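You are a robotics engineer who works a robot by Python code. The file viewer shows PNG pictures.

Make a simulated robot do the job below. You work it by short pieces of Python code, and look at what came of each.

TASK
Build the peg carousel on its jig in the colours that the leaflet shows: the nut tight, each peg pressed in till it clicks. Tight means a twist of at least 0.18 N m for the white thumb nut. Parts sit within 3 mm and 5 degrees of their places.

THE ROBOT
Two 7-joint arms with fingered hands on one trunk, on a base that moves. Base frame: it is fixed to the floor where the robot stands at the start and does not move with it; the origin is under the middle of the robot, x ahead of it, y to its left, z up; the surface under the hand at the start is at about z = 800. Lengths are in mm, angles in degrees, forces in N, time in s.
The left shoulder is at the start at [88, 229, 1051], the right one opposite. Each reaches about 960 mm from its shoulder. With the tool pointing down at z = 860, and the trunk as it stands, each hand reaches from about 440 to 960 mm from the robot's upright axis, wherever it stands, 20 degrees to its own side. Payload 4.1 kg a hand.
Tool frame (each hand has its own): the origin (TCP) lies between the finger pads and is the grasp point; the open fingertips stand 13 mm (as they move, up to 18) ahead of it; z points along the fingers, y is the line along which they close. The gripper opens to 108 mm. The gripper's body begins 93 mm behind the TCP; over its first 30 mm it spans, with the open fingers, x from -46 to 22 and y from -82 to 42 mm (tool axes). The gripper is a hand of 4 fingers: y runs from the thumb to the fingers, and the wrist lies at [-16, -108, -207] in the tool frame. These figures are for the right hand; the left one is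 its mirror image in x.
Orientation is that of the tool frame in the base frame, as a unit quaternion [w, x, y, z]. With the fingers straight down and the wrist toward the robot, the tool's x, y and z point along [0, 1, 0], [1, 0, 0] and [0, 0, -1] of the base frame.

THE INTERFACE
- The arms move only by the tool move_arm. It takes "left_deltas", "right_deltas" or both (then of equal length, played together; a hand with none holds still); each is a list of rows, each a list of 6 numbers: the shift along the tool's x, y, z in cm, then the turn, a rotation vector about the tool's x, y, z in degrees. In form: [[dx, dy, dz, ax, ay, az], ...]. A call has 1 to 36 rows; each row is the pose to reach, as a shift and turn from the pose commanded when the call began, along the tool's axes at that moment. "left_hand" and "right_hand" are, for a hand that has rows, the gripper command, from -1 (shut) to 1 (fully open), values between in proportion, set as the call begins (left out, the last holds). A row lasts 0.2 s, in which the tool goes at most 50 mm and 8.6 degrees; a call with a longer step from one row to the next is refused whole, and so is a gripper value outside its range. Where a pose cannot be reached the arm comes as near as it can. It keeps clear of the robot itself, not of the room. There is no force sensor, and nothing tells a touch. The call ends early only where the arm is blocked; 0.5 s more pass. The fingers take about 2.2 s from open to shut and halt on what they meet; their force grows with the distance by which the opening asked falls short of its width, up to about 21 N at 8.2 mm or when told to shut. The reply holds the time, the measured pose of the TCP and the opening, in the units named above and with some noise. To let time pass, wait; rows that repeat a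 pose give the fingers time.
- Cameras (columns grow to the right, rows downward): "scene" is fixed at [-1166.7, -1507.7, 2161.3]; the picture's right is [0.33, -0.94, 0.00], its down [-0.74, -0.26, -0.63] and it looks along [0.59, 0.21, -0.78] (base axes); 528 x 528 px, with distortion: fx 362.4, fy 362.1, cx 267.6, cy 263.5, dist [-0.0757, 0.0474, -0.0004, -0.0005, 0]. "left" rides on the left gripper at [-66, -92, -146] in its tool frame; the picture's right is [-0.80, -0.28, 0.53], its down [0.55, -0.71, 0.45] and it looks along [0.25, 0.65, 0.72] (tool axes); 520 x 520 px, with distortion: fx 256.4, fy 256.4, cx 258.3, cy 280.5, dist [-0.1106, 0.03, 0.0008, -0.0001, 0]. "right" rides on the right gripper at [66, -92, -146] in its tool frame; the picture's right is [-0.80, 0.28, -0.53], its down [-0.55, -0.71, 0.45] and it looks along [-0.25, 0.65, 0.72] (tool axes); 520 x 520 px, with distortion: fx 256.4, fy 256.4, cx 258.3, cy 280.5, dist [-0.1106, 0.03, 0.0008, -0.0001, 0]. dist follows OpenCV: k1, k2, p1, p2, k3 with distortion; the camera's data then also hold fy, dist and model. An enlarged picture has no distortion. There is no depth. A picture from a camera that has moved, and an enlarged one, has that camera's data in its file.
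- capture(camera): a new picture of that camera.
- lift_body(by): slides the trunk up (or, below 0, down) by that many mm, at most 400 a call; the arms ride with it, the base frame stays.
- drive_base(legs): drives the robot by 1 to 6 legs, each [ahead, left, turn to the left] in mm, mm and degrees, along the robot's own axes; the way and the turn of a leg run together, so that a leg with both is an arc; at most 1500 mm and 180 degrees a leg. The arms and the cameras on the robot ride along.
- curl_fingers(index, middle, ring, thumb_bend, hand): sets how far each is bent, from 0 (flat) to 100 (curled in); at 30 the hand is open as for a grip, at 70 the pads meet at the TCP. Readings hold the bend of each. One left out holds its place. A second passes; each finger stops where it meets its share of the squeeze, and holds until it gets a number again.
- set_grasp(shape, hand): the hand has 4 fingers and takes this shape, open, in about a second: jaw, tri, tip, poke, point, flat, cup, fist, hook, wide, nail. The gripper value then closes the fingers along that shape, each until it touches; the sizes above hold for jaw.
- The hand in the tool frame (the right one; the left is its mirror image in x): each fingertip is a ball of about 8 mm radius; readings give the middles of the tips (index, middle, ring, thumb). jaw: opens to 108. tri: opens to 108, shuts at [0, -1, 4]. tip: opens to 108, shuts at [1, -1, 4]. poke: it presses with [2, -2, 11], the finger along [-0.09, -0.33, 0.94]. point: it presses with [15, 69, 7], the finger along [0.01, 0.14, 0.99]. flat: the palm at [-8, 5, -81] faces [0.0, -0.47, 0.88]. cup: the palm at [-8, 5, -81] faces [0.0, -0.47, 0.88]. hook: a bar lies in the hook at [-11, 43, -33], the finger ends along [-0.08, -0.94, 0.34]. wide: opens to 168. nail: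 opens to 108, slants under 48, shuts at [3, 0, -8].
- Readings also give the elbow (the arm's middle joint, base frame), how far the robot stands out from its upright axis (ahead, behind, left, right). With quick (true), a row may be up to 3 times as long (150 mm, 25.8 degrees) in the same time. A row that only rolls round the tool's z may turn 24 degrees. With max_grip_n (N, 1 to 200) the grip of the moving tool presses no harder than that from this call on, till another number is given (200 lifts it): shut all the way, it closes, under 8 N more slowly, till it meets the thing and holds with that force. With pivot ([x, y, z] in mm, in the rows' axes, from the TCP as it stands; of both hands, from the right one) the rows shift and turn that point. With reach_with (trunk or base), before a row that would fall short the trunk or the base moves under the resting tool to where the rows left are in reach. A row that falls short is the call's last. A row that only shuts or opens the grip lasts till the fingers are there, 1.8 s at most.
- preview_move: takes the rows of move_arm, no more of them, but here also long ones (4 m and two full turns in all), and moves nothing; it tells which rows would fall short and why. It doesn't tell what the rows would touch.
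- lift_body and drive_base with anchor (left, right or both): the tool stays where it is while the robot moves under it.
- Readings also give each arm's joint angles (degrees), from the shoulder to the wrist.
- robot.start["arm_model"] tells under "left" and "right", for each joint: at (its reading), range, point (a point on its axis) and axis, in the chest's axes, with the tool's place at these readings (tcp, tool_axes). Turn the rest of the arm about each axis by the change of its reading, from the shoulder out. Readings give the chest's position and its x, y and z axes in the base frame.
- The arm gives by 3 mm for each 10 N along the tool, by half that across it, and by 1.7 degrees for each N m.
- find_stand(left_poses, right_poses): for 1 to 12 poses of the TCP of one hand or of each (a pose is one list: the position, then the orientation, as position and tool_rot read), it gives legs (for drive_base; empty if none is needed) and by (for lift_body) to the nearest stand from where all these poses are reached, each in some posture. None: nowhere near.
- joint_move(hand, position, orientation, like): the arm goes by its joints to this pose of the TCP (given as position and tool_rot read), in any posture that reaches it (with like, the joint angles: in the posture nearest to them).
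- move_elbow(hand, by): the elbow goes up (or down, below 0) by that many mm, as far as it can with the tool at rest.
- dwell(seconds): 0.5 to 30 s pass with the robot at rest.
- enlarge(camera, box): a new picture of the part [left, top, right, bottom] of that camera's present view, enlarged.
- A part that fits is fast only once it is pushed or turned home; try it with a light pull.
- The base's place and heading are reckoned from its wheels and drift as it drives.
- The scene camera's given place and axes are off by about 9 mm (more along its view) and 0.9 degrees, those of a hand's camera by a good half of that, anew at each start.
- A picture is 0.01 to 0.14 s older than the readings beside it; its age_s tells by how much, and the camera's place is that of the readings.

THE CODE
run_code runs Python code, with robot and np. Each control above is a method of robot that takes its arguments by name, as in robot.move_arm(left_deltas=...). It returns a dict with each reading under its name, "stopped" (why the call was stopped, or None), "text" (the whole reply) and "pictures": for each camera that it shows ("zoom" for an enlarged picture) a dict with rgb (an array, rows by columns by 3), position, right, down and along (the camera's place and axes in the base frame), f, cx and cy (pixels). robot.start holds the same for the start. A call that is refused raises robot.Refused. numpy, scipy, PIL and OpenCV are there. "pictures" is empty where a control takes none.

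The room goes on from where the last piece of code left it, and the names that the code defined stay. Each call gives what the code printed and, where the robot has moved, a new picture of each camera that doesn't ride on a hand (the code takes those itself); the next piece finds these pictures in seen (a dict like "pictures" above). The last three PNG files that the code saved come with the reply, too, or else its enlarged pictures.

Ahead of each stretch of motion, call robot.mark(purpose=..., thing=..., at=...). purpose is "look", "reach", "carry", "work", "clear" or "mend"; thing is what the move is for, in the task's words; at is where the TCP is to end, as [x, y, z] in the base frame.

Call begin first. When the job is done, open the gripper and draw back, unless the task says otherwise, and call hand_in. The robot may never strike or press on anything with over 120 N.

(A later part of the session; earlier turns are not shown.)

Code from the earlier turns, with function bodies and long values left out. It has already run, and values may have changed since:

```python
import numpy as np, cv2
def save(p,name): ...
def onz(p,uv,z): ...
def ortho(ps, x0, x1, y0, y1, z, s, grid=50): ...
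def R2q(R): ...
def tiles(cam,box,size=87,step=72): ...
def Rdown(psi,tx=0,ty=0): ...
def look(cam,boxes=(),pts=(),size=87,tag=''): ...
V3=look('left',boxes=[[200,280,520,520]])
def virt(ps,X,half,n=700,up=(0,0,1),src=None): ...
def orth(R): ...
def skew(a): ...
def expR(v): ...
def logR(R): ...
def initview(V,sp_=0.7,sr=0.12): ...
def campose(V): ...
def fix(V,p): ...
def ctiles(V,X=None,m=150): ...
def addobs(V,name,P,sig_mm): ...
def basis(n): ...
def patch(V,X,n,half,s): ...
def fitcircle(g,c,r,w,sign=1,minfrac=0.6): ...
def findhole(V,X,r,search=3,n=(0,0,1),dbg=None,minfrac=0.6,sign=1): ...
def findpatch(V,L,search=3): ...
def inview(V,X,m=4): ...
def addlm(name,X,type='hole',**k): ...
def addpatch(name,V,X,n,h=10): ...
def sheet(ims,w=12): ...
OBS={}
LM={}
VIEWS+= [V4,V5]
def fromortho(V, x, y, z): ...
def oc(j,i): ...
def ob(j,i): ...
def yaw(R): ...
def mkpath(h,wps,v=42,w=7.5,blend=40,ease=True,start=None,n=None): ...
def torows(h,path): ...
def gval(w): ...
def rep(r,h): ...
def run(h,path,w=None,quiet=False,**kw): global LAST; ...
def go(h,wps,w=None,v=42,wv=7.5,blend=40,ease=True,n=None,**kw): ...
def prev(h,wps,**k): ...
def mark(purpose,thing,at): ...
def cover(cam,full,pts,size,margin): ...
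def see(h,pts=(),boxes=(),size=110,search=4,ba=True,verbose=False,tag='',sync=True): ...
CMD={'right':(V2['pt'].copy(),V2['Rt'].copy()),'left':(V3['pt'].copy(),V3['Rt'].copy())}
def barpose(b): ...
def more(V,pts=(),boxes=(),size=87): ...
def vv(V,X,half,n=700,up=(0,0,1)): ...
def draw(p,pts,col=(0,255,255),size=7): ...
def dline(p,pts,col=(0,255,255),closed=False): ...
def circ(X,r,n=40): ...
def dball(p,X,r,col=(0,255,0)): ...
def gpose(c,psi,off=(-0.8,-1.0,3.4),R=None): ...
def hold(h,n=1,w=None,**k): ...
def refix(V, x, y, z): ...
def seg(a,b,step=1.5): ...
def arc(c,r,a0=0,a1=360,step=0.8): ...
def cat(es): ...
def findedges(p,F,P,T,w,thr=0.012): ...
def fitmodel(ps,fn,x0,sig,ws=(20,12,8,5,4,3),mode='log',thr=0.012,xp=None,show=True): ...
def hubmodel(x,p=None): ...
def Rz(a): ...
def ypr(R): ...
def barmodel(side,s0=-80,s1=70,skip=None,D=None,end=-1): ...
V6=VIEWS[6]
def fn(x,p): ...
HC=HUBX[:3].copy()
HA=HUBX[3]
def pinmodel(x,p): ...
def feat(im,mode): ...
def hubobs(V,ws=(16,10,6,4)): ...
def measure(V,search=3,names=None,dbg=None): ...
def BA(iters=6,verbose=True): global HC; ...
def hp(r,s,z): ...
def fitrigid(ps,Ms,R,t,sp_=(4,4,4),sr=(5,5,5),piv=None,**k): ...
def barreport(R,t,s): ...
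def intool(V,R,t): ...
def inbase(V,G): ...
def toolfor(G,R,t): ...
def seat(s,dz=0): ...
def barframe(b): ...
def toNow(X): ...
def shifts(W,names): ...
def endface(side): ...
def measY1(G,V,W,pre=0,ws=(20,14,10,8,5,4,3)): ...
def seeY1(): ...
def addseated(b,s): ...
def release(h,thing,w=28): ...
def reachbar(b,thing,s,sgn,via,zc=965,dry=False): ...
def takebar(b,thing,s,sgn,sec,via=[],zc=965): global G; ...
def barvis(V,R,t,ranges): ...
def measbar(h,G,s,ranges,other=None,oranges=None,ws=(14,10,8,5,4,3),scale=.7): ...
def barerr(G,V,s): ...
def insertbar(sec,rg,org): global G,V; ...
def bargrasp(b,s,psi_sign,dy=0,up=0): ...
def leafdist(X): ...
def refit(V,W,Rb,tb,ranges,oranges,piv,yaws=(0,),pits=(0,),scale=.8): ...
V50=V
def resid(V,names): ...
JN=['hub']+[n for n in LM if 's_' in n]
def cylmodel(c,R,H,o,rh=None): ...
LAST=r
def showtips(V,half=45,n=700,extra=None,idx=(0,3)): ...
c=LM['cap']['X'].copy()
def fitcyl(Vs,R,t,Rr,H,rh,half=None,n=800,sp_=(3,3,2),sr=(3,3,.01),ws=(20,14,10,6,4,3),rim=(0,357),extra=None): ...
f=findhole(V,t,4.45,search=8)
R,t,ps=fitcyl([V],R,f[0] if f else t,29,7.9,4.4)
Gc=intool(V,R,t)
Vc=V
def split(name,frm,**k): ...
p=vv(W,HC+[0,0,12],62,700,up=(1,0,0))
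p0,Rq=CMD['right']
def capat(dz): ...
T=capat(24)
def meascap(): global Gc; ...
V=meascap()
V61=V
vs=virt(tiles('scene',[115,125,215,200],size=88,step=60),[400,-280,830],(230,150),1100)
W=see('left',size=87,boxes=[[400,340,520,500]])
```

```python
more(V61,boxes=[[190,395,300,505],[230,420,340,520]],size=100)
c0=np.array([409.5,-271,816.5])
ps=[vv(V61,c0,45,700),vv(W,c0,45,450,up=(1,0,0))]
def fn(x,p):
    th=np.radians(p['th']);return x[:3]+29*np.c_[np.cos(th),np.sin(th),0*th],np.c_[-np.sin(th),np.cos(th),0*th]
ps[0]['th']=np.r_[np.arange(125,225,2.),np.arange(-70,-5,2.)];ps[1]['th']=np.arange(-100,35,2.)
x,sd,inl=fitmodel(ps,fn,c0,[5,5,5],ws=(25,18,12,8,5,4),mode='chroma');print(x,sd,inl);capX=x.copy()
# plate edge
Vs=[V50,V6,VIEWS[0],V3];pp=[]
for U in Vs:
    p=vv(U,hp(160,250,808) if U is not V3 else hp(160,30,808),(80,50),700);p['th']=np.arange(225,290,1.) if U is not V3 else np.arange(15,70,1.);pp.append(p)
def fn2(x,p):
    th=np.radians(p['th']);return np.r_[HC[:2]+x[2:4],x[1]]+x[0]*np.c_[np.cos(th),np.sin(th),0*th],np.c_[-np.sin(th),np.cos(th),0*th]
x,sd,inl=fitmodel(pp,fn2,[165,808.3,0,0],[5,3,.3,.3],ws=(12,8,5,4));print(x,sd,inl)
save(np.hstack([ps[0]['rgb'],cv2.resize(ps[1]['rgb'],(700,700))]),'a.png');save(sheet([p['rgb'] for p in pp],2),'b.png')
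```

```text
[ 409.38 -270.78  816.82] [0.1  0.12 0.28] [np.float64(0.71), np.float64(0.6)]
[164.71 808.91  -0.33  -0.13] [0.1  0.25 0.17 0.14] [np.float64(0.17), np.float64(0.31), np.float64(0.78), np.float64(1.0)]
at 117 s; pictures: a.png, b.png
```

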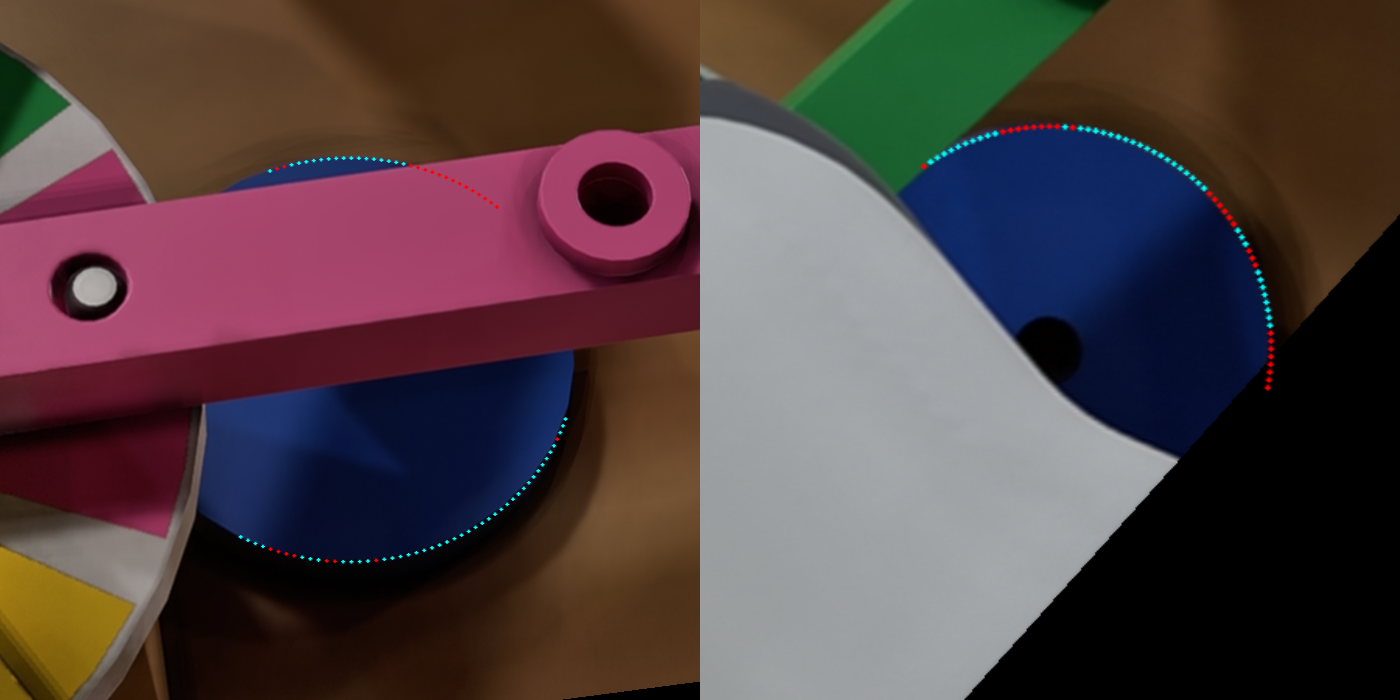

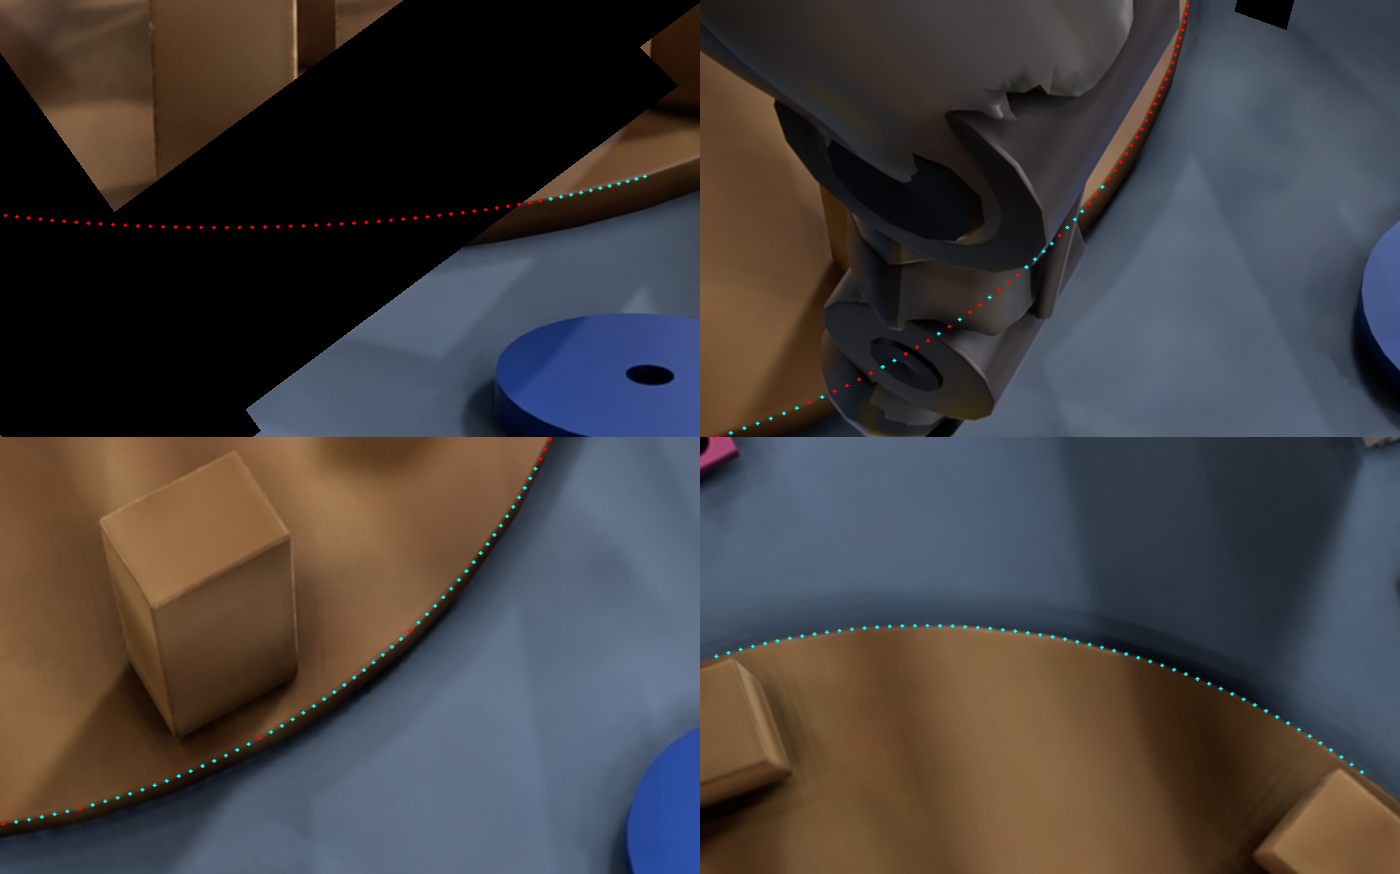

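```python
ea=np.array([np.cos(np.radians(HA+270)),np.sin(np.radians(HA+270)),0]);eb=np.array([-ea[1],ea[0],0])
def ab(a,b,z):return np.r_[HC[:2],z]+a*ea+b*eb
print((capX-HC)@ea,(capX-HC)@eb)
Rdrag=Rdown(96,0,-2);print(Rdrag[:,0])
TI=np.array([9.0,61.5,3.5])
def tipat(X):return np.array(X)-Rdrag@TI,Rdrag
CMD['right']=(V61['pt'].copy(),V61['Rt'].copy());p0,Rq=CMD['right']
wps=[(p0+[0,0,18],Rq),tipat(ab(100,-10,945)),tipat(ab(100,-10,862)),tipat(capX+[0,0,20]+ea*3)]
r=prev('right',wps,v=28)
mark("mend","blue cap",tipat(capX+[0,0,6])[0])
go('right',wps[:2],w=108,v=24,max_grip_n=200);print(LAST['right_fingertips'])
go('right',wps[2:],v=20,blend=20);print(LAST['right_fingertips'],LAST['right_elbow'])
V=see('right',boxes=[[170,200,340,440]],size=100)
tips=[V['pt']+V['Rt']@np.array(t) for t in LAST['right_fingertips']];print(tips[0]-capX,tips[1]-capX)
save(showtips(V,80,800,extra=capX+[0,0,30],idx=(0,1)),'a.png')
W=see('left',size=87,boxes=[[430,360,520,490]]);save(vv(W,ab(90,0,890),110,700,up=(1,0,0)),'b.png')
```

```text
73.76358677951792 -11.032815221068539
[-0.99 -0.1  -0.03]
14 rows: every row is in reach
right fingertips at the last pose, as now bent (base frame): [[416.0, -329.0, 834.0], [434.0, -325.0, 836.0], [452.0, -340.0, 901.0], [427.0, -348.0, 837.0]]
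right t=119.8 stop=None p=[ 430.4 -357.6  947.8] err=[-0.67 -1.12 -1.01] rot_err=[ 0.01 -0.06 -0.04] w=108.1 q=[20, 41, -3, 82, -101, 99, 93] tips=[10.1, 61.8, 4.5],[-7.9, -61.8, 2.6] chz=1337.6
[[10.1, 61.8, 4.5], [-9.0, 62.4, 4.0], [-27.0, -8.1, -59.7], [-7.9, -61.8, 2.6]]
right t=121.9 stop=None p=[ 425.2 -336.3  841.2] err=[-0.06 -2.34  0.57] rot_err=[ 0.01  0.05 -0.15] w=108.1 q=[16, 35, -7, 73, -107, 90, 84] tips=[10.1, 61.8, 4.5],[-7.9, -61.8, 1.7] chz=1337.4
[[10.1, 61.8, 4.5], [-9.0, 62.4, 4.0], [-27.0, -8.1, -59.7], [-7.9, -61.8, 1.7]] [114.5, -476.0, 1046.6]
view 63 right n=113 med=0.046 tcp=[ 425.46 -334.49  840.98] yaw=96.05 tilt=[1.74 0.25] vs_given=[ 0.01 -0.46 -0.59] vs_cmd=[ 0.2  -0.53  0.35] [0.04 0.25 0.05]
[-0.34 -3.29 19.43] [18.57 -0.69 20.51]
view 64 left n=124 med=0.058 tcp=[ 574.83  -69.97 1508.07] yaw=0.09 tilt=[-0.06  0.17] vs_given=[-0.08  0.75  0.07] vs_cmd=[-0.07 -0.38  0.07] [ 0.01 -0.01 -0.01]
at 122 s; pictures: scene, a.png, b.png
```

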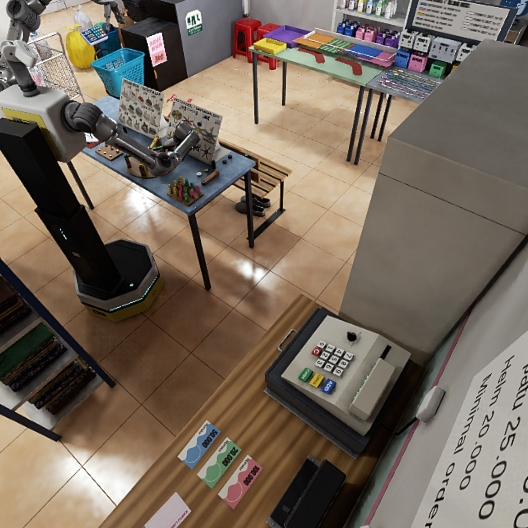

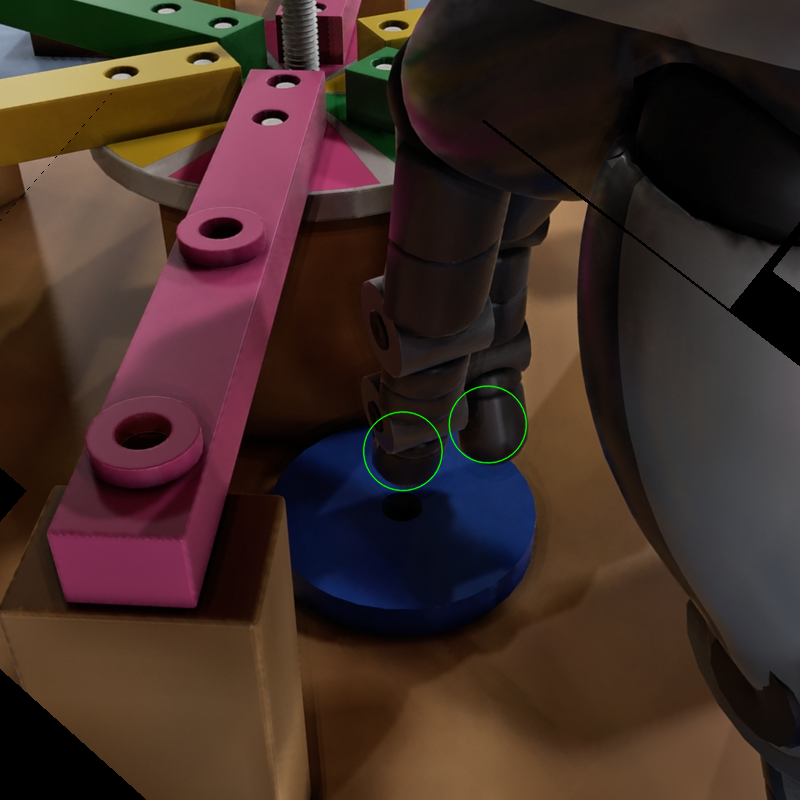

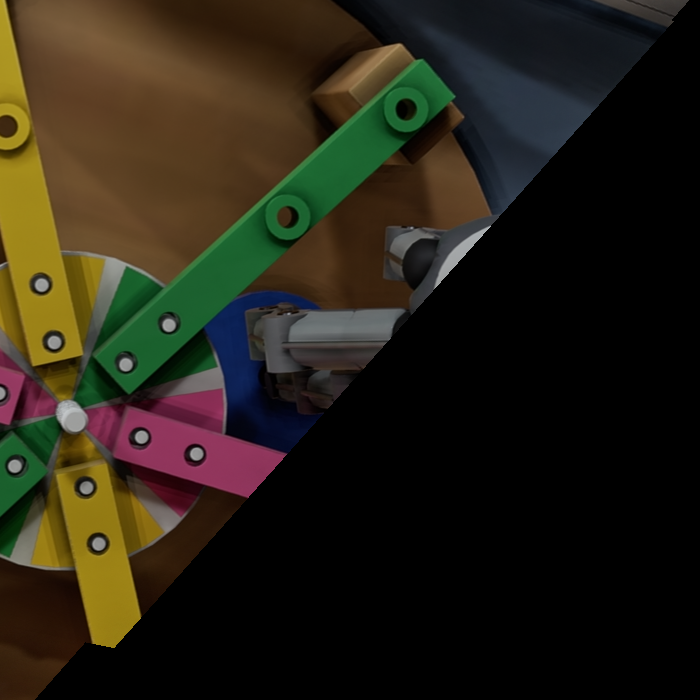

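```python
TI=np.array(LAST['right_fingertips'][0]);CMD['right']=(V['pt'].copy(),V['Rt'].copy())
z0=capX[2]+6.0
mark("mend","blue cap",tipat(ab(150,-6,z0))[0])
path=[tipat(capX+[0,0,z]) for z in(14,9,6,6)]+[tipat(ab(a,np.interp(a,[74,150],[-11,-5]),z0)) for a in(77,84,94,106,119,132,143,150)]
run('right',path);print(LAST['right_fingertips'])
V=see('right',boxes=[[170,200,340,440]],size=100,sync=False)
tips=[V['pt']+V['Rt']@np.array(t) for t in LAST['right_fingertips']];print(tips[0]-ab(150,-5,capX[2]))
p=showtips(V,70,800,extra=ab(150,-5,830),idx=(0,1));dline(p,circ(ab(150,-5,capX[2]),29));save(p,'a.png')
```

```text
right t=124.8 stop=None p=[ 447.1 -404.3  829.3] err=[-0.32  0.23  1.63] rot_err=[ 0.49 -0.39 -0.26] w=106.3 q=[20, 38, -6, 60, -104, 90, 72] tips=[10.1, 61.8, 4.5],[-6.9, -61.7, 1.8] chz=1339.0
[[10.1, 61.8, 4.5], [-10.0, 61.5, 3.7], [-27.0, -8.1, -59.7], [-6.9, -61.7, 1.8]]
view 65 right n=9 med=0.066 tcp=[ 447.2  -404.01  829.14] yaw=96.06 tilt=[2.23 0.78] vs_given=[ 1.11 -0.29  0.29] vs_cmd=[-0.22  0.53  1.47] [ 0.57 -0.24  0.06]
[-0.23  0.57  8.  ]
at 125 s; pictures: scene, a.png
```

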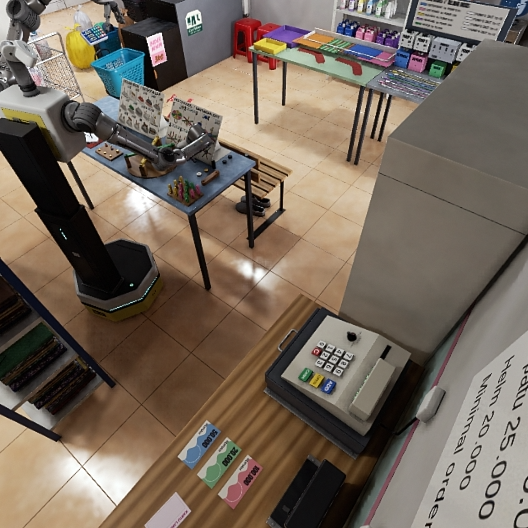

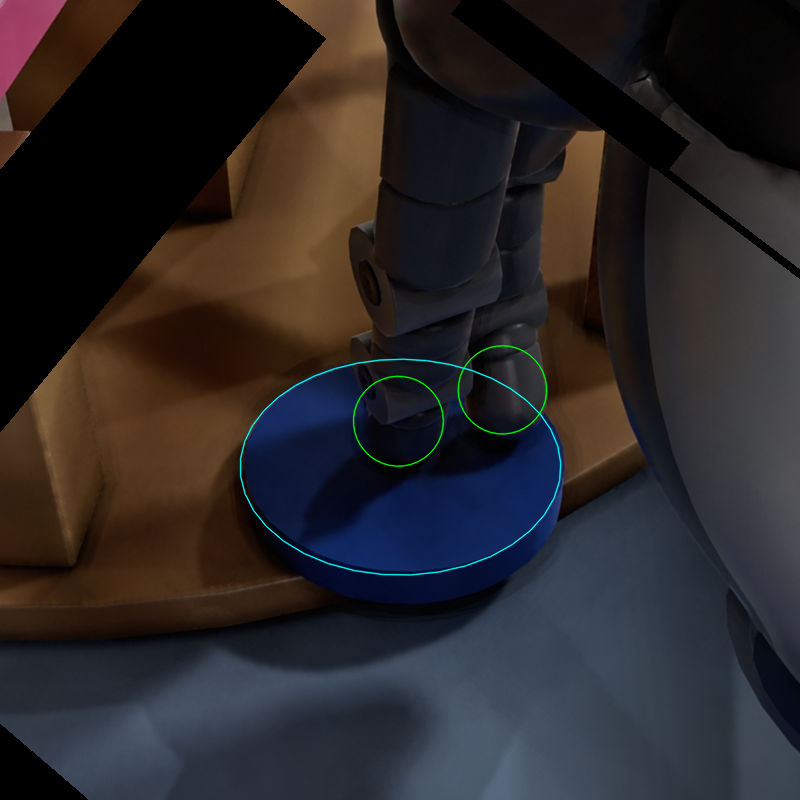

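```python
path=[tipat(ab(a,-5,z0+dz)) for a,dz in[(156,0),(164,0),(171,-1.5),(177,-2.6),(180,-2.9),(180,-2.9),(180,3),(180,14)]]
run('right',path)
V=see('right',boxes=[[170,220,340,440]],size=100)
tl=10.8;Rc_=expR(np.radians(tl)*eb);print(Rc_[:,2]@ea)
t0=ab(180,-5,814.1)
R,t,ps=fitcyl([V],Rc_,t0,29,7.9,4.4,half=50,n=800,sp_=(3,3,1),sr=(2,2,.01));print((t-HC)@ea,(t-HC)@eb,t[2],np.degrees(R[:,2]@ea),np.degrees(R[:,2]@eb));save(ps[0],'a.png');capR,capT=R,t
```

```text
right t=126.8 stop=None p=[ 453.4 -434.8  840.8] err=[-0.19 -0.9  -0.87] rot_err=[-0.42 -0.43 -0.16] w=105.6 q=[22, 40, -4, 57, -104, 92, 70] tips=[10.1, 61.8, 4.5],[-6.9, -61.7, 1.8] chz=1338.7
view 66 right n=12 med=0.044 tcp=[ 452.91 -434.6   841.55] yaw=95.92 tilt=[ 2.32 -0.12] vs_given=[-0.04  0.02  0.41] vs_cmd=[-0.68 -0.7  -0.12] [-0.32 -0.33 -0.08]
0.18738131458572468
fit [-0.71  1.25 -0.14 -0.81  1.5   0.  ] [0.2  0.57 0.8  0.56 0.8  0.01] [np.float64(0.18)]
178.6300258142267 -5.436294026002389 814.2200464913794 10.25600757627974 1.6321895415020231
at 127 s; pictures: scene, a.png
```

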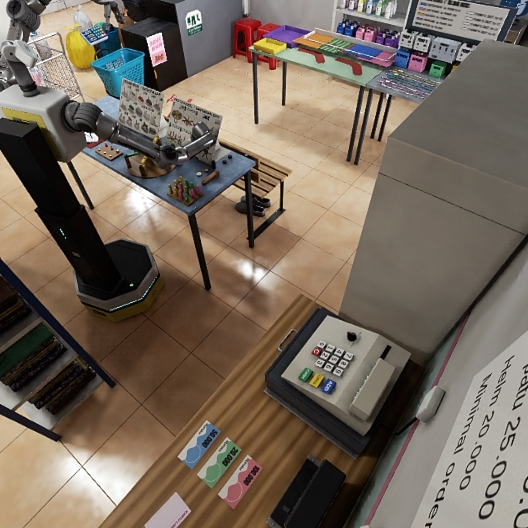

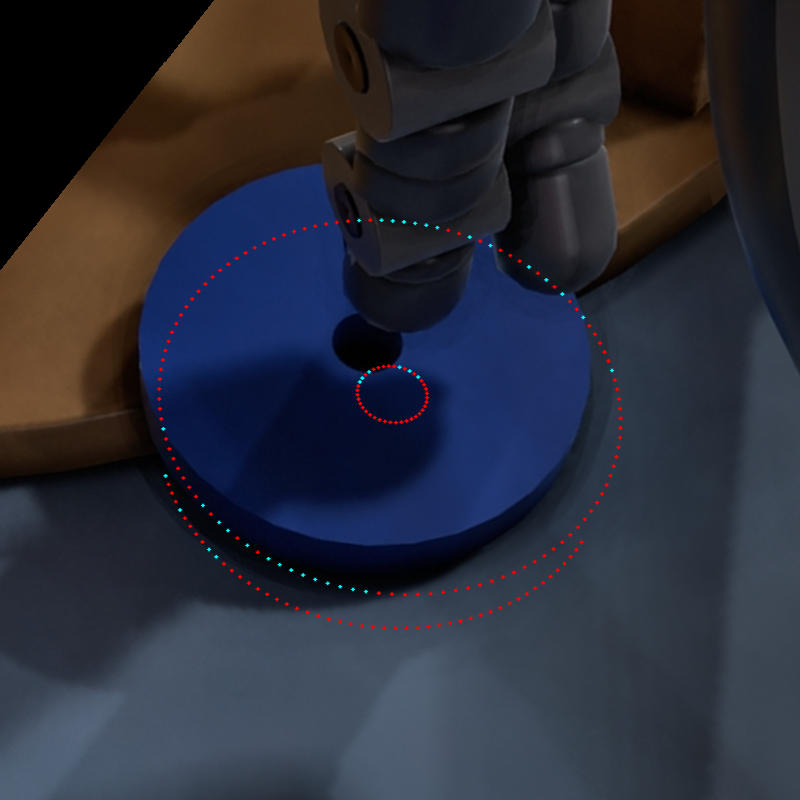

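```python
t1=onz(ps[0],[367,343],815.6);print((t1-HC)@ea,(t1-HC)@eb)
R,t,ps=fitcyl([V],expR(np.radians(13)*eb),t1,29,7.9,4.4,half=50,n=800,sp_=(3,3,1),sr=(3,3,.01));print((t-HC)@ea,(t-HC)@eb,t[2],np.degrees(R[:,2]@ea),np.degrees(R[:,2]@eb));save(cv2.resize(ps[0]['rgb'],(560,560)),'a.png');capR,capT=R,t
print('low rim',(t-8*R[:,2]+29*expR(np.radians(13)*eb)@ea)[2])
```

```text
170.26587523975894 -4.722751628194786
fit [ 0.16  0.49 -0.37  2.36 -0.36 -0.  ] [0.09 0.2  0.34 0.3  0.37 0.01] [np.float64(0.82)]
169.74587743310616 -4.460064658857682 815.3416028222649 15.052883051958895 -0.8347515906473437
low rim 801.0999304814947
at 127 s; pictures: a.png
```

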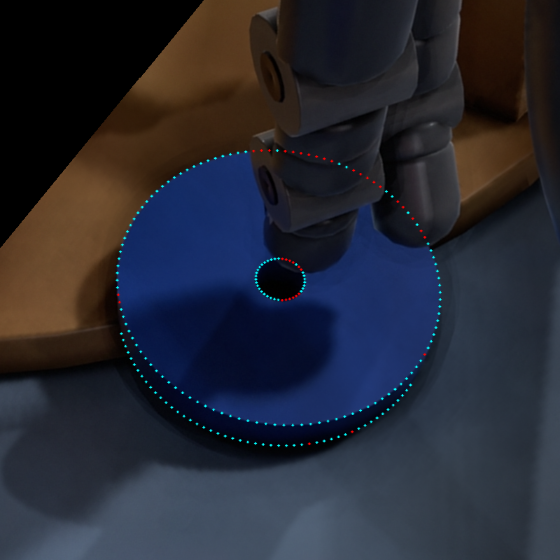

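```python
Rg=Rdown(HA,1.5,24)
if (Rg@[0,-33,0])[2]>0:Rg=Rdown(HA,-1.5,24)
cm=capT-4*capR[:,2]
def capgrip():
    # inner (index) tip just on the plate, tips' middle line through the cap's centre
    p=cm+1.0*ea-Rg@[-1.5,-3.0,3.8];p[2]+=817.2-(p+Rg@[9,29,4])[2];return p,Rg
P=capgrip()
for n,q in[('index',[9,29,4]),('middle',[-9.5,29,4]),('thumb',[-3,-36,3.2])]:
    X=P[0]+Rg@q;print(n,(X-HC)@ea,(X-HC)@eb,X[2],'above cap mid',(X-cm)@capR[:,2])
CMD['right']=(V['pt'].copy(),V['Rt'].copy())
wps=[(P[0]+[0,0,34]+ea*12,Rg),(P[0]+[0,0,9],Rg)]
prev('right',wps)
mark("mend","blue cap",P[0])
go('right',wps,w=78,blend=20);print(LAST['right_fingertips'],LAST['right_elbow'])
V=see('right',boxes=[[170,220,340,440]],size=100)
p=showtips(V,60,700,idx=(0,1,3));dline(p,capT+circ([0,0,0],29)@capR.T);save(p,'a.png')
```

```text
index 160.19426989810378 27.535756874058627 817.2 above cap mid 2.817336652620873
middle 177.09495248212892 27.635714212557048 809.6762418483506 above cap mid -0.002564218088415482
thumb 171.13102506173743 -37.397790323668474 811.3981179940231 above cap mid 1.0392621641256936
14 rows: every row is in reach
right fingertips at the last pose, as now bent (base frame): [[498.0, -340.0, 827.0], [501.0, -357.0, 819.0], [440.0, -413.0, 868.0], [381.0, -380.0, 819.0]]
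right t=130.1 stop=None p=[ 440.2 -362.7  824.3] err=[ 1.61  0.15 -1.16] rot_err=[-0.03 -0.03  0.01] w=79.7 q=[2, 27, 11, 82, -116, 64, 154] tips=[8.8, 47.2, 6.0],[-5.3, -47.4, 2.9] chz=1337.3
[[8.8, 47.2, 6.0], [-9.3, 46.6, 4.2], [-27.0, -8.1, -59.7], [-5.3, -47.4, 2.9]] [15.5, -444.6, 998.2]
view 67 right n=115 med=0.058 tcp=[ 438.67 -363.44  825.18] yaw=11.72 tilt=[-3.45 23.37] vs_given=[ 0.73 -0.09  0.18] vs_cmd=[ 0.08 -0.6  -0.27] [0.31 0.01 0.1 ]
at 130 s; pictures: scene, a.png
```

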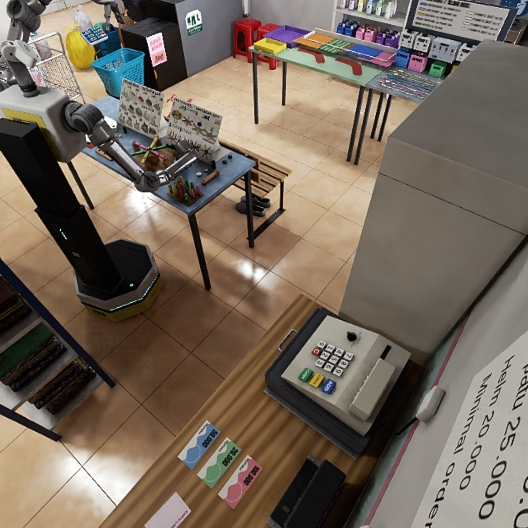

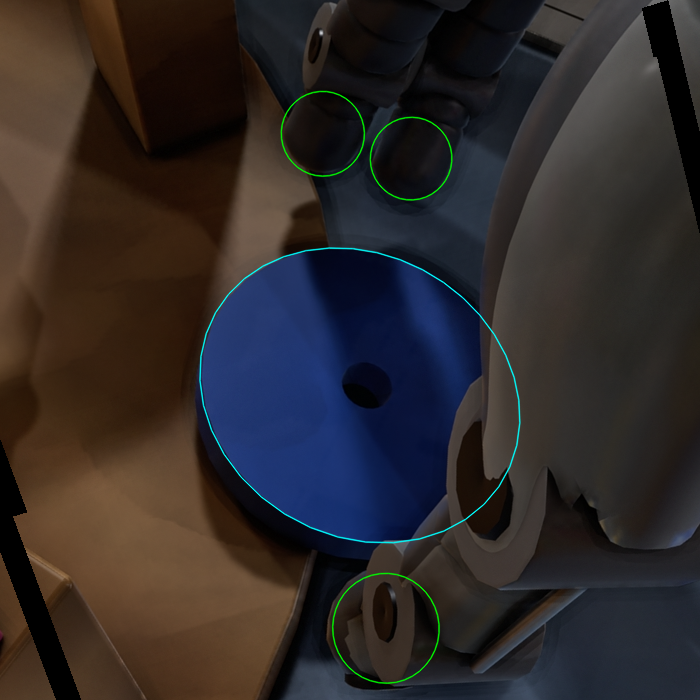

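```python
CMD['right']=(V['pt'].copy(),V['Rt'].copy())
go('right',[P],n=3,w=72)
hold('right',5,w=0,max_grip_n=6);print(LAST['right_fingertips'])
Gc=intool(dict(pt=P[0]+[0,0,.5],Rt=P[1]),capR,capT)
go('right',[(P[0]+[0,0,20]+ea*3,P[1])],n=3,ease=False);print(LAST['right_fingertips'])
def meascap(sr=2,scale=.7):
    global Gc
    V=see('right',boxes=[[170,220,340,420]],size=100)
    R,t=inbase(V,Gc);f=findhole(V,t,4.45,search=7,n=R[:,2]);print('hole shift',None if f is None else f[0]-t)
    R,t,ps=fitcyl([V],R,f[0] if f else t,29,7.9,4.4,half=50,n=900,sp_=(2,2,1),sr=(sr,sr,.01),ws=(30,20,14,10,6,4,3));Gc=intool(V,R,t)
    print('cap hole bottom vs stud axis',t-8*R[:,2]-HC-[0,0,12],'tilt',np.degrees(R[:2,2]),'in tool',Gc[1],Gc[0][:,2])
    print('tips above cap mid',[round(float((np.array(q)-Gc[1])@Gc[0][:,2]+4),1) for q in np.array(LAST['right_fingertips'])[[0,1,3]]])
    save(cv2.resize(ps[0]['rgb'],None,fx=scale,fy=scale),'a.png');return V
V=meascap(5)
```

```text
right t=131.0 stop=None p=[ 438.8 -363.1  817.3] err=[ 0.21 -0.25  0.84] rot_err=[ 0.23 -0.07 -0.08] w=72.4 q=[2, 26, 11, 81, -116, 63, 153] tips=[9.6, 43.8, 5.8],[-5.3, -44.4, 2.3] chz=1337.3
right t=133.3 stop=None p=[ 439.  -362.3  816. ] err=[ 0.41  0.55 -0.46] rot_err=[ 0.07 -0.08 -0.08] w=50.7 q=[2, 26, 11, 81, -116, 63, 153] tips=[9.8, 31.1, 4.1],[-3.0, -34.9, 2.6] chz=1337.3
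[[9.8, 31.1, 4.1], [-9.4, 32.6, 3.8], [-26.6, -6.8, -65.4], [-3.0, -34.9, 2.6]]
right t=134.4 stop=None p=[ 439.2 -365.1  835.5] err=[-0.01  0.68 -0.96] rot_err=[0.04 0.06 0.02] w=50.1 q=[2, 27, 11, 83, -116, 65, 156] tips=[9.4, 29.5, 3.3],[-2.7, -35.0, 2.4] chz=1337.3
[[9.4, 29.5, 3.3], [-8.7, 31.1, 3.7], [-27.4, -5.8, -71.5], [-2.7, -35.0, 2.4]]
view 68 right n=115 med=0.048 tcp=[ 439.87 -365.18  836.94] yaw=11.74 tilt=[-3.4  23.25] vs_given=[ 0.6  -0.37 -0.47] vs_cmd=[0.66 0.6  0.49] [ 0.17 -0.05  0.12]
hole shift None
fit [ 1.38 -1.11  0.16 -0.18  0.04 -0.  ] [0.23 0.05 0.38 0.43 0.34 0.01] [np.float64(0.62)]
cap hole bottom vs stud axis [  33.07 -168.37  -66.16] tilt [  2.33 -14.89] in tool [-1.84 -1.88  1.1 ] [ 0.16  0.01 -0.99]
tips above cap mid [4.0, 0.8, 2.2]
at 134 s; pictures: scene, a.png
```

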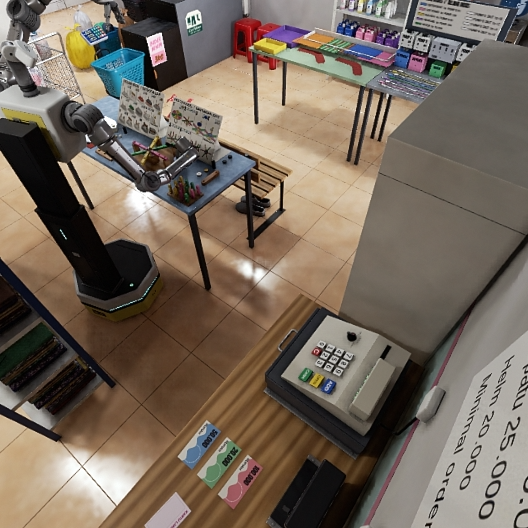

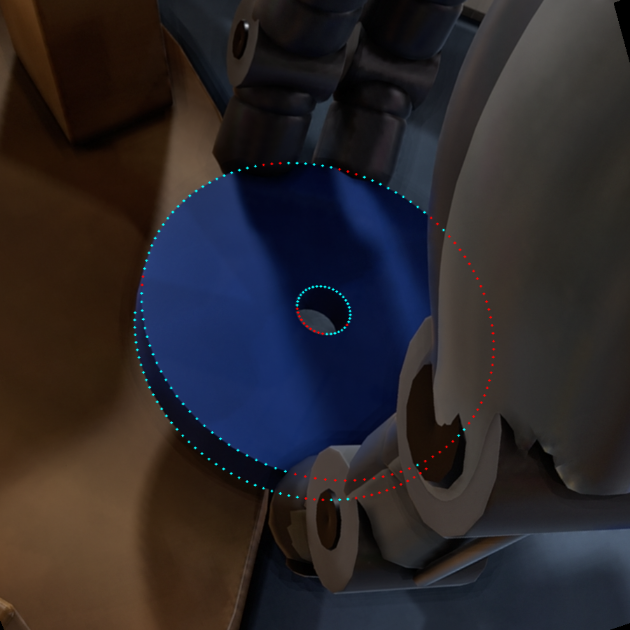

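```python
CMD['right']=(V['pt'].copy(),V['Rt'].copy());p0,Rq=CMD['right']
def capat(dz,psi=45):
    R_=Rdown(psi);n=R_@Gc[0][:,2];Rl=expR(np.cross(n,[0,0,1])*np.arcsin(np.linalg.norm(np.cross(n,[0,0,1])))/max(1e-9,np.linalg.norm(np.cross(n,[0,0,1]))))@R_
    return HC+[0,0,20+dz]-Rl@Gc[1],Rl
T=capat(23)
wps=[(np.r_[p0[:2],945],Rq),(np.r_[T[0][:2],948],T[1]),T]
prev('right',wps,v=35)
mark("carry","blue cap",capat(0)[0])
go('right',wps,v=35,blend=35);print(LAST['right_fingertips'])
V=meascap(2,.8)
```

```text
11 rows: every row is in reach
right fingertips at the last pose, as now bent (base frame): [[421.0, -165.0, 922.0], [435.0, -176.0, 919.0], [429.0, -223.0, 990.0], [383.0, -219.0, 920.0]]
right t=137.1 stop=None p=[ 406.5 -192.4  924.5] err=[ 1.41  1.43 -1.47] rot_err=[-0.13  0.25 -0.29] w=49.4 q=[11, 29, -8, 106, -125, 79, 159] tips=[9.5, 30.0, 3.4],[-2.7, -35.0, 2.4] chz=1337.6
[[9.5, 30.0, 3.4], [-8.7, 31.1, 3.7], [-27.4, -5.8, -71.5], [-2.7, -35.0, 2.4]]
view 69 right n=114 med=0.038 tcp=[ 405.9  -193.24  924.79] yaw=44.87 tilt=[-5.96  6.8 ] vs_given=[ 0.01 -1.02 -0.27] vs_cmd=[ 0.81  0.59 -1.18] [-0.01  0.19 -0.07]
hole shift [-0.32 -0.1   0.  ]
fit [ 0.28 -0.15 -0.42  0.84 -0.11  0.  ] [0.26 0.05 0.43 0.43 0.35 0.01] [np.float64(0.63)]
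cap hole bottom vs stud axis [ 0.72  0.61 21.4 ] tilt [ 0.56 -0.75] in tool [-1.96 -1.93  1.51] [ 0.14  0.01 -0.99]
tips above cap mid [4.0, 1.1, 2.8]
at 137 s; pictures: scene, a.png
```

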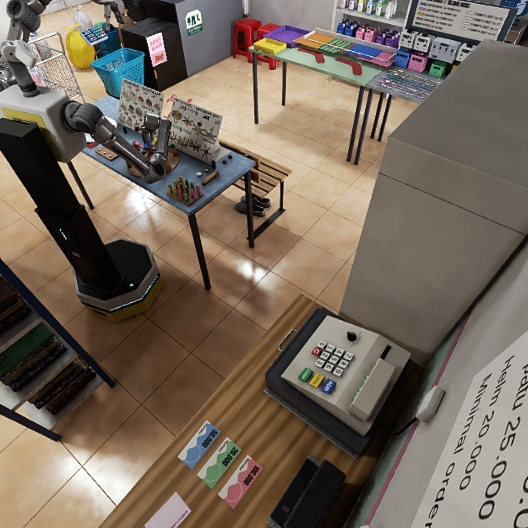

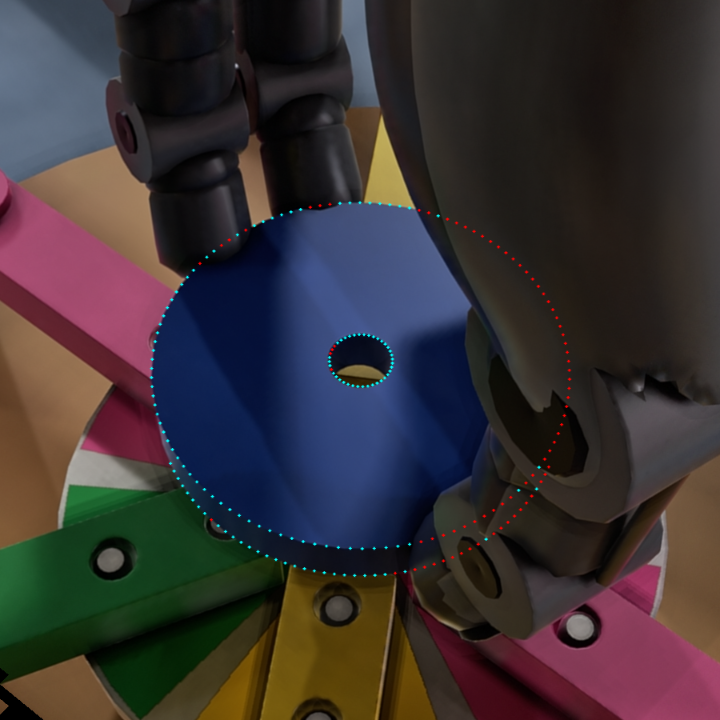

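```python
run('right',[capat(z) for z in(20,18,15,11,7,3.5,3)]);print(LAST['right_fingertips'])
V=meascap(2,.7)
```

```text
right t=139.0 stop=None p=[ 405.5 -193.7  905.8] err=[ 0.42  0.02 -0.56] rot_err=[-0.07 -0.21 -0.27] w=49.5 q=[10, 29, -9, 105, -127, 76, 158] tips=[9.5, 30.0, 3.4],[-2.7, -35.0, 2.4] chz=1338.4
[[9.5, 30.0, 3.4], [-8.7, 31.1, 3.7], [-27.4, -5.8, -71.5], [-2.7, -35.0, 2.4]]
view 70 right n=112 med=0.045 tcp=[ 405.14 -193.11  906.48] yaw=44.85 tilt=[-5.23  6.12] vs_given=[-0.25 -0.09  0.88] vs_cmd=[0.06 0.6  0.12] [ 0.06 -0.17 -0.12]
hole shift None
fit [-0.17  0.02 -0.03 -0.91 -0.19  0.  ] [0.26 0.05 0.45 0.46 0.37 0.01] [np.float64(0.56)]
cap hole bottom vs stud axis [0.01 0.46 3.09] tilt [-0.82  0.6 ] in tool [-1.9  -2.1   1.54] [ 0.16  0.01 -0.99]
tips above cap mid [4.2, 1.1, 2.8]
at 139 s; pictures: scene, a.png
```

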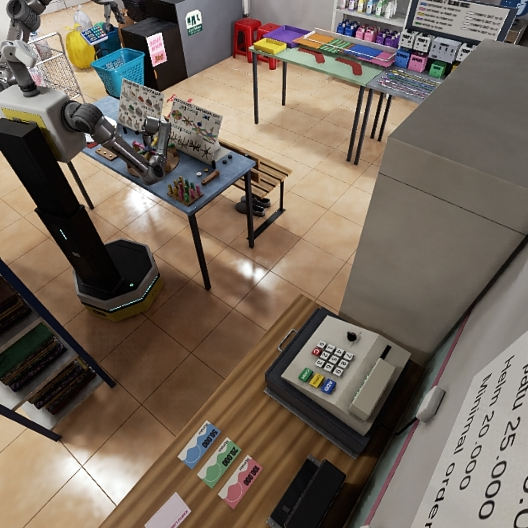

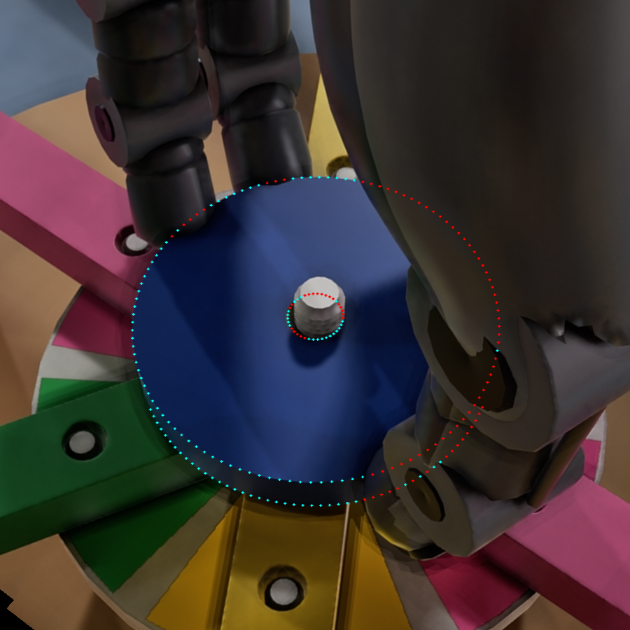

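```python
run('right',[capat(1.5)],quiet=True)
mark("clear","blue cap",capat(1.5)[0]);hold('right',1,w=72,max_grip_n=200)
def prevrows(h,path):
    r=robot.preview_move(**{h+'_deltas':torows(h,path)});return r['text'].split('\nright fingertips')[0]
zn=HC[2]+20+10+3.6
print(prevrows('right',[(np.r_[HC[:2],zn+10],Rdown(a)) for a in range(50,331,10)]))
print(prevrows('right',[(np.r_[HC[:2],zn+10],Rdown(a)) for a in range(40,-91,-10)]))
n=LM['nut']['X']
for ps_ in(110,160,200,240):
    path=mkpath('right',[(CMD['right'][0]+[0,0,45],Rdown(55)),(np.r_[n[:2],950]*.5+np.r_[HC[:2],950]*.5,Rdown((55+ps_)/2)),(np.r_[n[:2],930],Rdown(ps_)),(np.r_[n[:2],814],Rdown(ps_))],v=60,w=11)
    print(ps_,len(path),prevrows('right',path))
```

```text
right t=141.2 stop=None p=[ 405.5 -195.3  904.4] err=[ 0.24 -1.63 -0.51] rot_err=[-0.58 -0.17 -0.4 ] w=73.4 q=[10, 29, -9, 104, -126, 77, 157] tips=[9.2, 43.2, 5.2],[-4.6, -43.4, 3.2] chz=1338.4
right hand would fall short: row 19, 20, 21, 22, 23, 24, 25, 26, 27, 28, 29 (row 19: joint 5, 7 at its end (1 is at the shoulder); short by 3.0 mm and 138.0 degrees; another posture of the arm reaches the last pose; with reach_with the robot looks for a place from which the rows are in reach)
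right hand would fall short: row 4, 5, 6, 7, 8, 9, 10, 11, 12, 13, 14 (row 4: joint 5, 7 at its end (1 is at the shoulder); short by 1.0 mm and 5.0 degrees; another posture of the arm reaches the last pose; with reach_with the robot looks for a place from which the rows are in reach)
110 11 every row is in reach
160 15 every row is in reach
200 18 every row is in reach
240 22 right hand would fall short: row 18, 19 (row 18: joint 6, 7 at its end (1 is at the shoulder); short by 1.0 mm and 10.0 degrees; another posture of the arm reaches the last pose; with reach_with the robot looks for a place from which the rows are in reach)
at 141 s; pictures: scene
```

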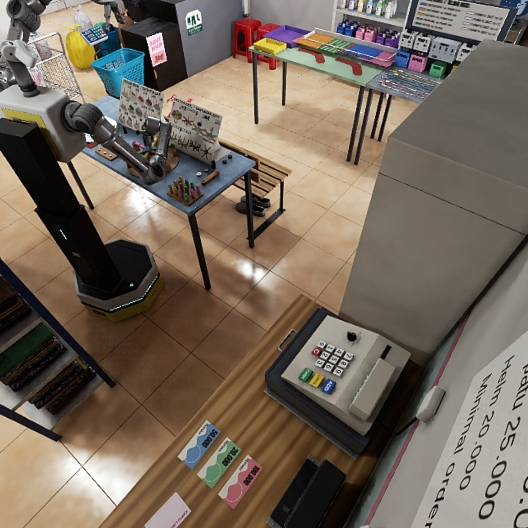

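```python
n=LM['nut']['X'].copy();p0,Rq=CMD['right']
def nutgrip(c,psi,off=(-1.2,-1.5,3.6)):
    R_=Rdown(psi);return np.array(c)-R_@np.array(off),R_
# the nut's flats
p=vv(VIEWS[0],n,24,480,up=(1,0,0))
def fnn(x,p):
    es=[]
    for k in range(12):
        a=np.radians(x[0]+30*k);e=np.array([np.cos(a),np.sin(a),0]);t=np.array([-e[1],e[0],0]);es.append((n+[x[2],x[3],0]+x[1]*e+np.outer(np.linspace(-3,3,8),t),np.tile(t,(8,1))))
    return cat(es)
best=max([fitmodel(p,fnn,[a,15.5,0,0],[10,1,1,1],ws=(8,5,4)) for a in(0,10,20)],key=lambda r:r[2][0]);print(best)
NUTA=best[0][0]%30
psn=min([NUTA+30*k for k in range(12)],key=lambda a:abs(a-200));print(psn)
P=nutgrip(n-[0,0,5],psn)
wps=[(p0+[0,0,42],Rdown(52,0,4)),(np.r_[(n[:2]+HC[:2])/2,950],Rdown(125)),(np.r_[P[0][:2],910],P[1]),(P[0]+[0,0,10],P[1])]
if 'every row' in prev('right',wps):pass
mark("reach","white thumb nut",P[0])
path=mkpath('right',wps,blend=35);run('right',path[:3],quiet=True) if False else None
run('right',path);print(LAST['right_fingertips'],LAST['right_elbow'])
V=see('right',boxes=[[170,220,340,420]],size=100)
save(showtips(V,60,600,idx=(0,1,3)),'a.png')
W=see('left',size=87,pts=[hp(r,a,HC[2]) for r in(0,30,48) for a in range(0,360,40)])
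R,t,ps=fitcyl([W],np.eye(3),HC+[0,0,20],29,7.9,None,half=62,sp_=(2,2,.01),sr=(.01,.01,.01));print(t-HC);dline(ps[0],circ(HC+[0,0,30],2.9),(255,0,0));save(ps[0],'b.png')
```

```text
(array([ 1.13, 15.59,  0.06,  0.02]), array([0.86, 0.03, 0.04, 0.04]), [np.float64(0.93)])
211.1251268348496
26 rows: every row is in reach
right fingertips at the last pose, as now bent (base frame): [[338.0, -570.0, 822.0], [329.0, -555.0, 823.0], [362.0, -513.0, 887.0], [405.0, -513.0, 823.0]]
right t=146.9 stop=None p=[ 371.2 -539.8  826.9] err=[ 0.7  -0.51  1.99] rot_err=[-0.2   0.11 -0.2 ] w=73.4 q=[44, 62, -72, 68, -106, 94, -14] tips=[9.2, 43.2, 5.2],[-4.6, -43.4, 3.2] chz=1341.0
[[9.2, 43.2, 5.2], [-8.8, 42.6, 4.0], [-27.3, -7.9, -59.3], [-4.6, -43.4, 3.2]] [193.6, -566.2, 1223.4]
view 71 right n=3 med=0.008 tcp=[ 369.22 -540.94  827.59] yaw=-148.88 tilt=[-0.15 -0.44] vs_given=[ 0.14  0.93 -0.18] vs_cmd=[-1.27 -1.65  2.68] [-0.44  0.15 -0.01]
view 72 left n=124 med=0.034 tcp=[ 574.25  -69.76 1508.3 ] yaw=0.11 tilt=[-0.02  0.17] vs_given=[0.61 0.31 1.18] vs_cmd=[-0.58  0.21  0.23] [-0.   -0.04  0.02]
fit [-0.76 -0.48  0.    0.   -0.   -0.  ] [0.08 0.08 0.01 0.01 0.01 0.01] [np.float64(0.89)]
[-0.76 -0.48 20.  ]
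at 147 s; pictures: scene, a.png, b.png
```

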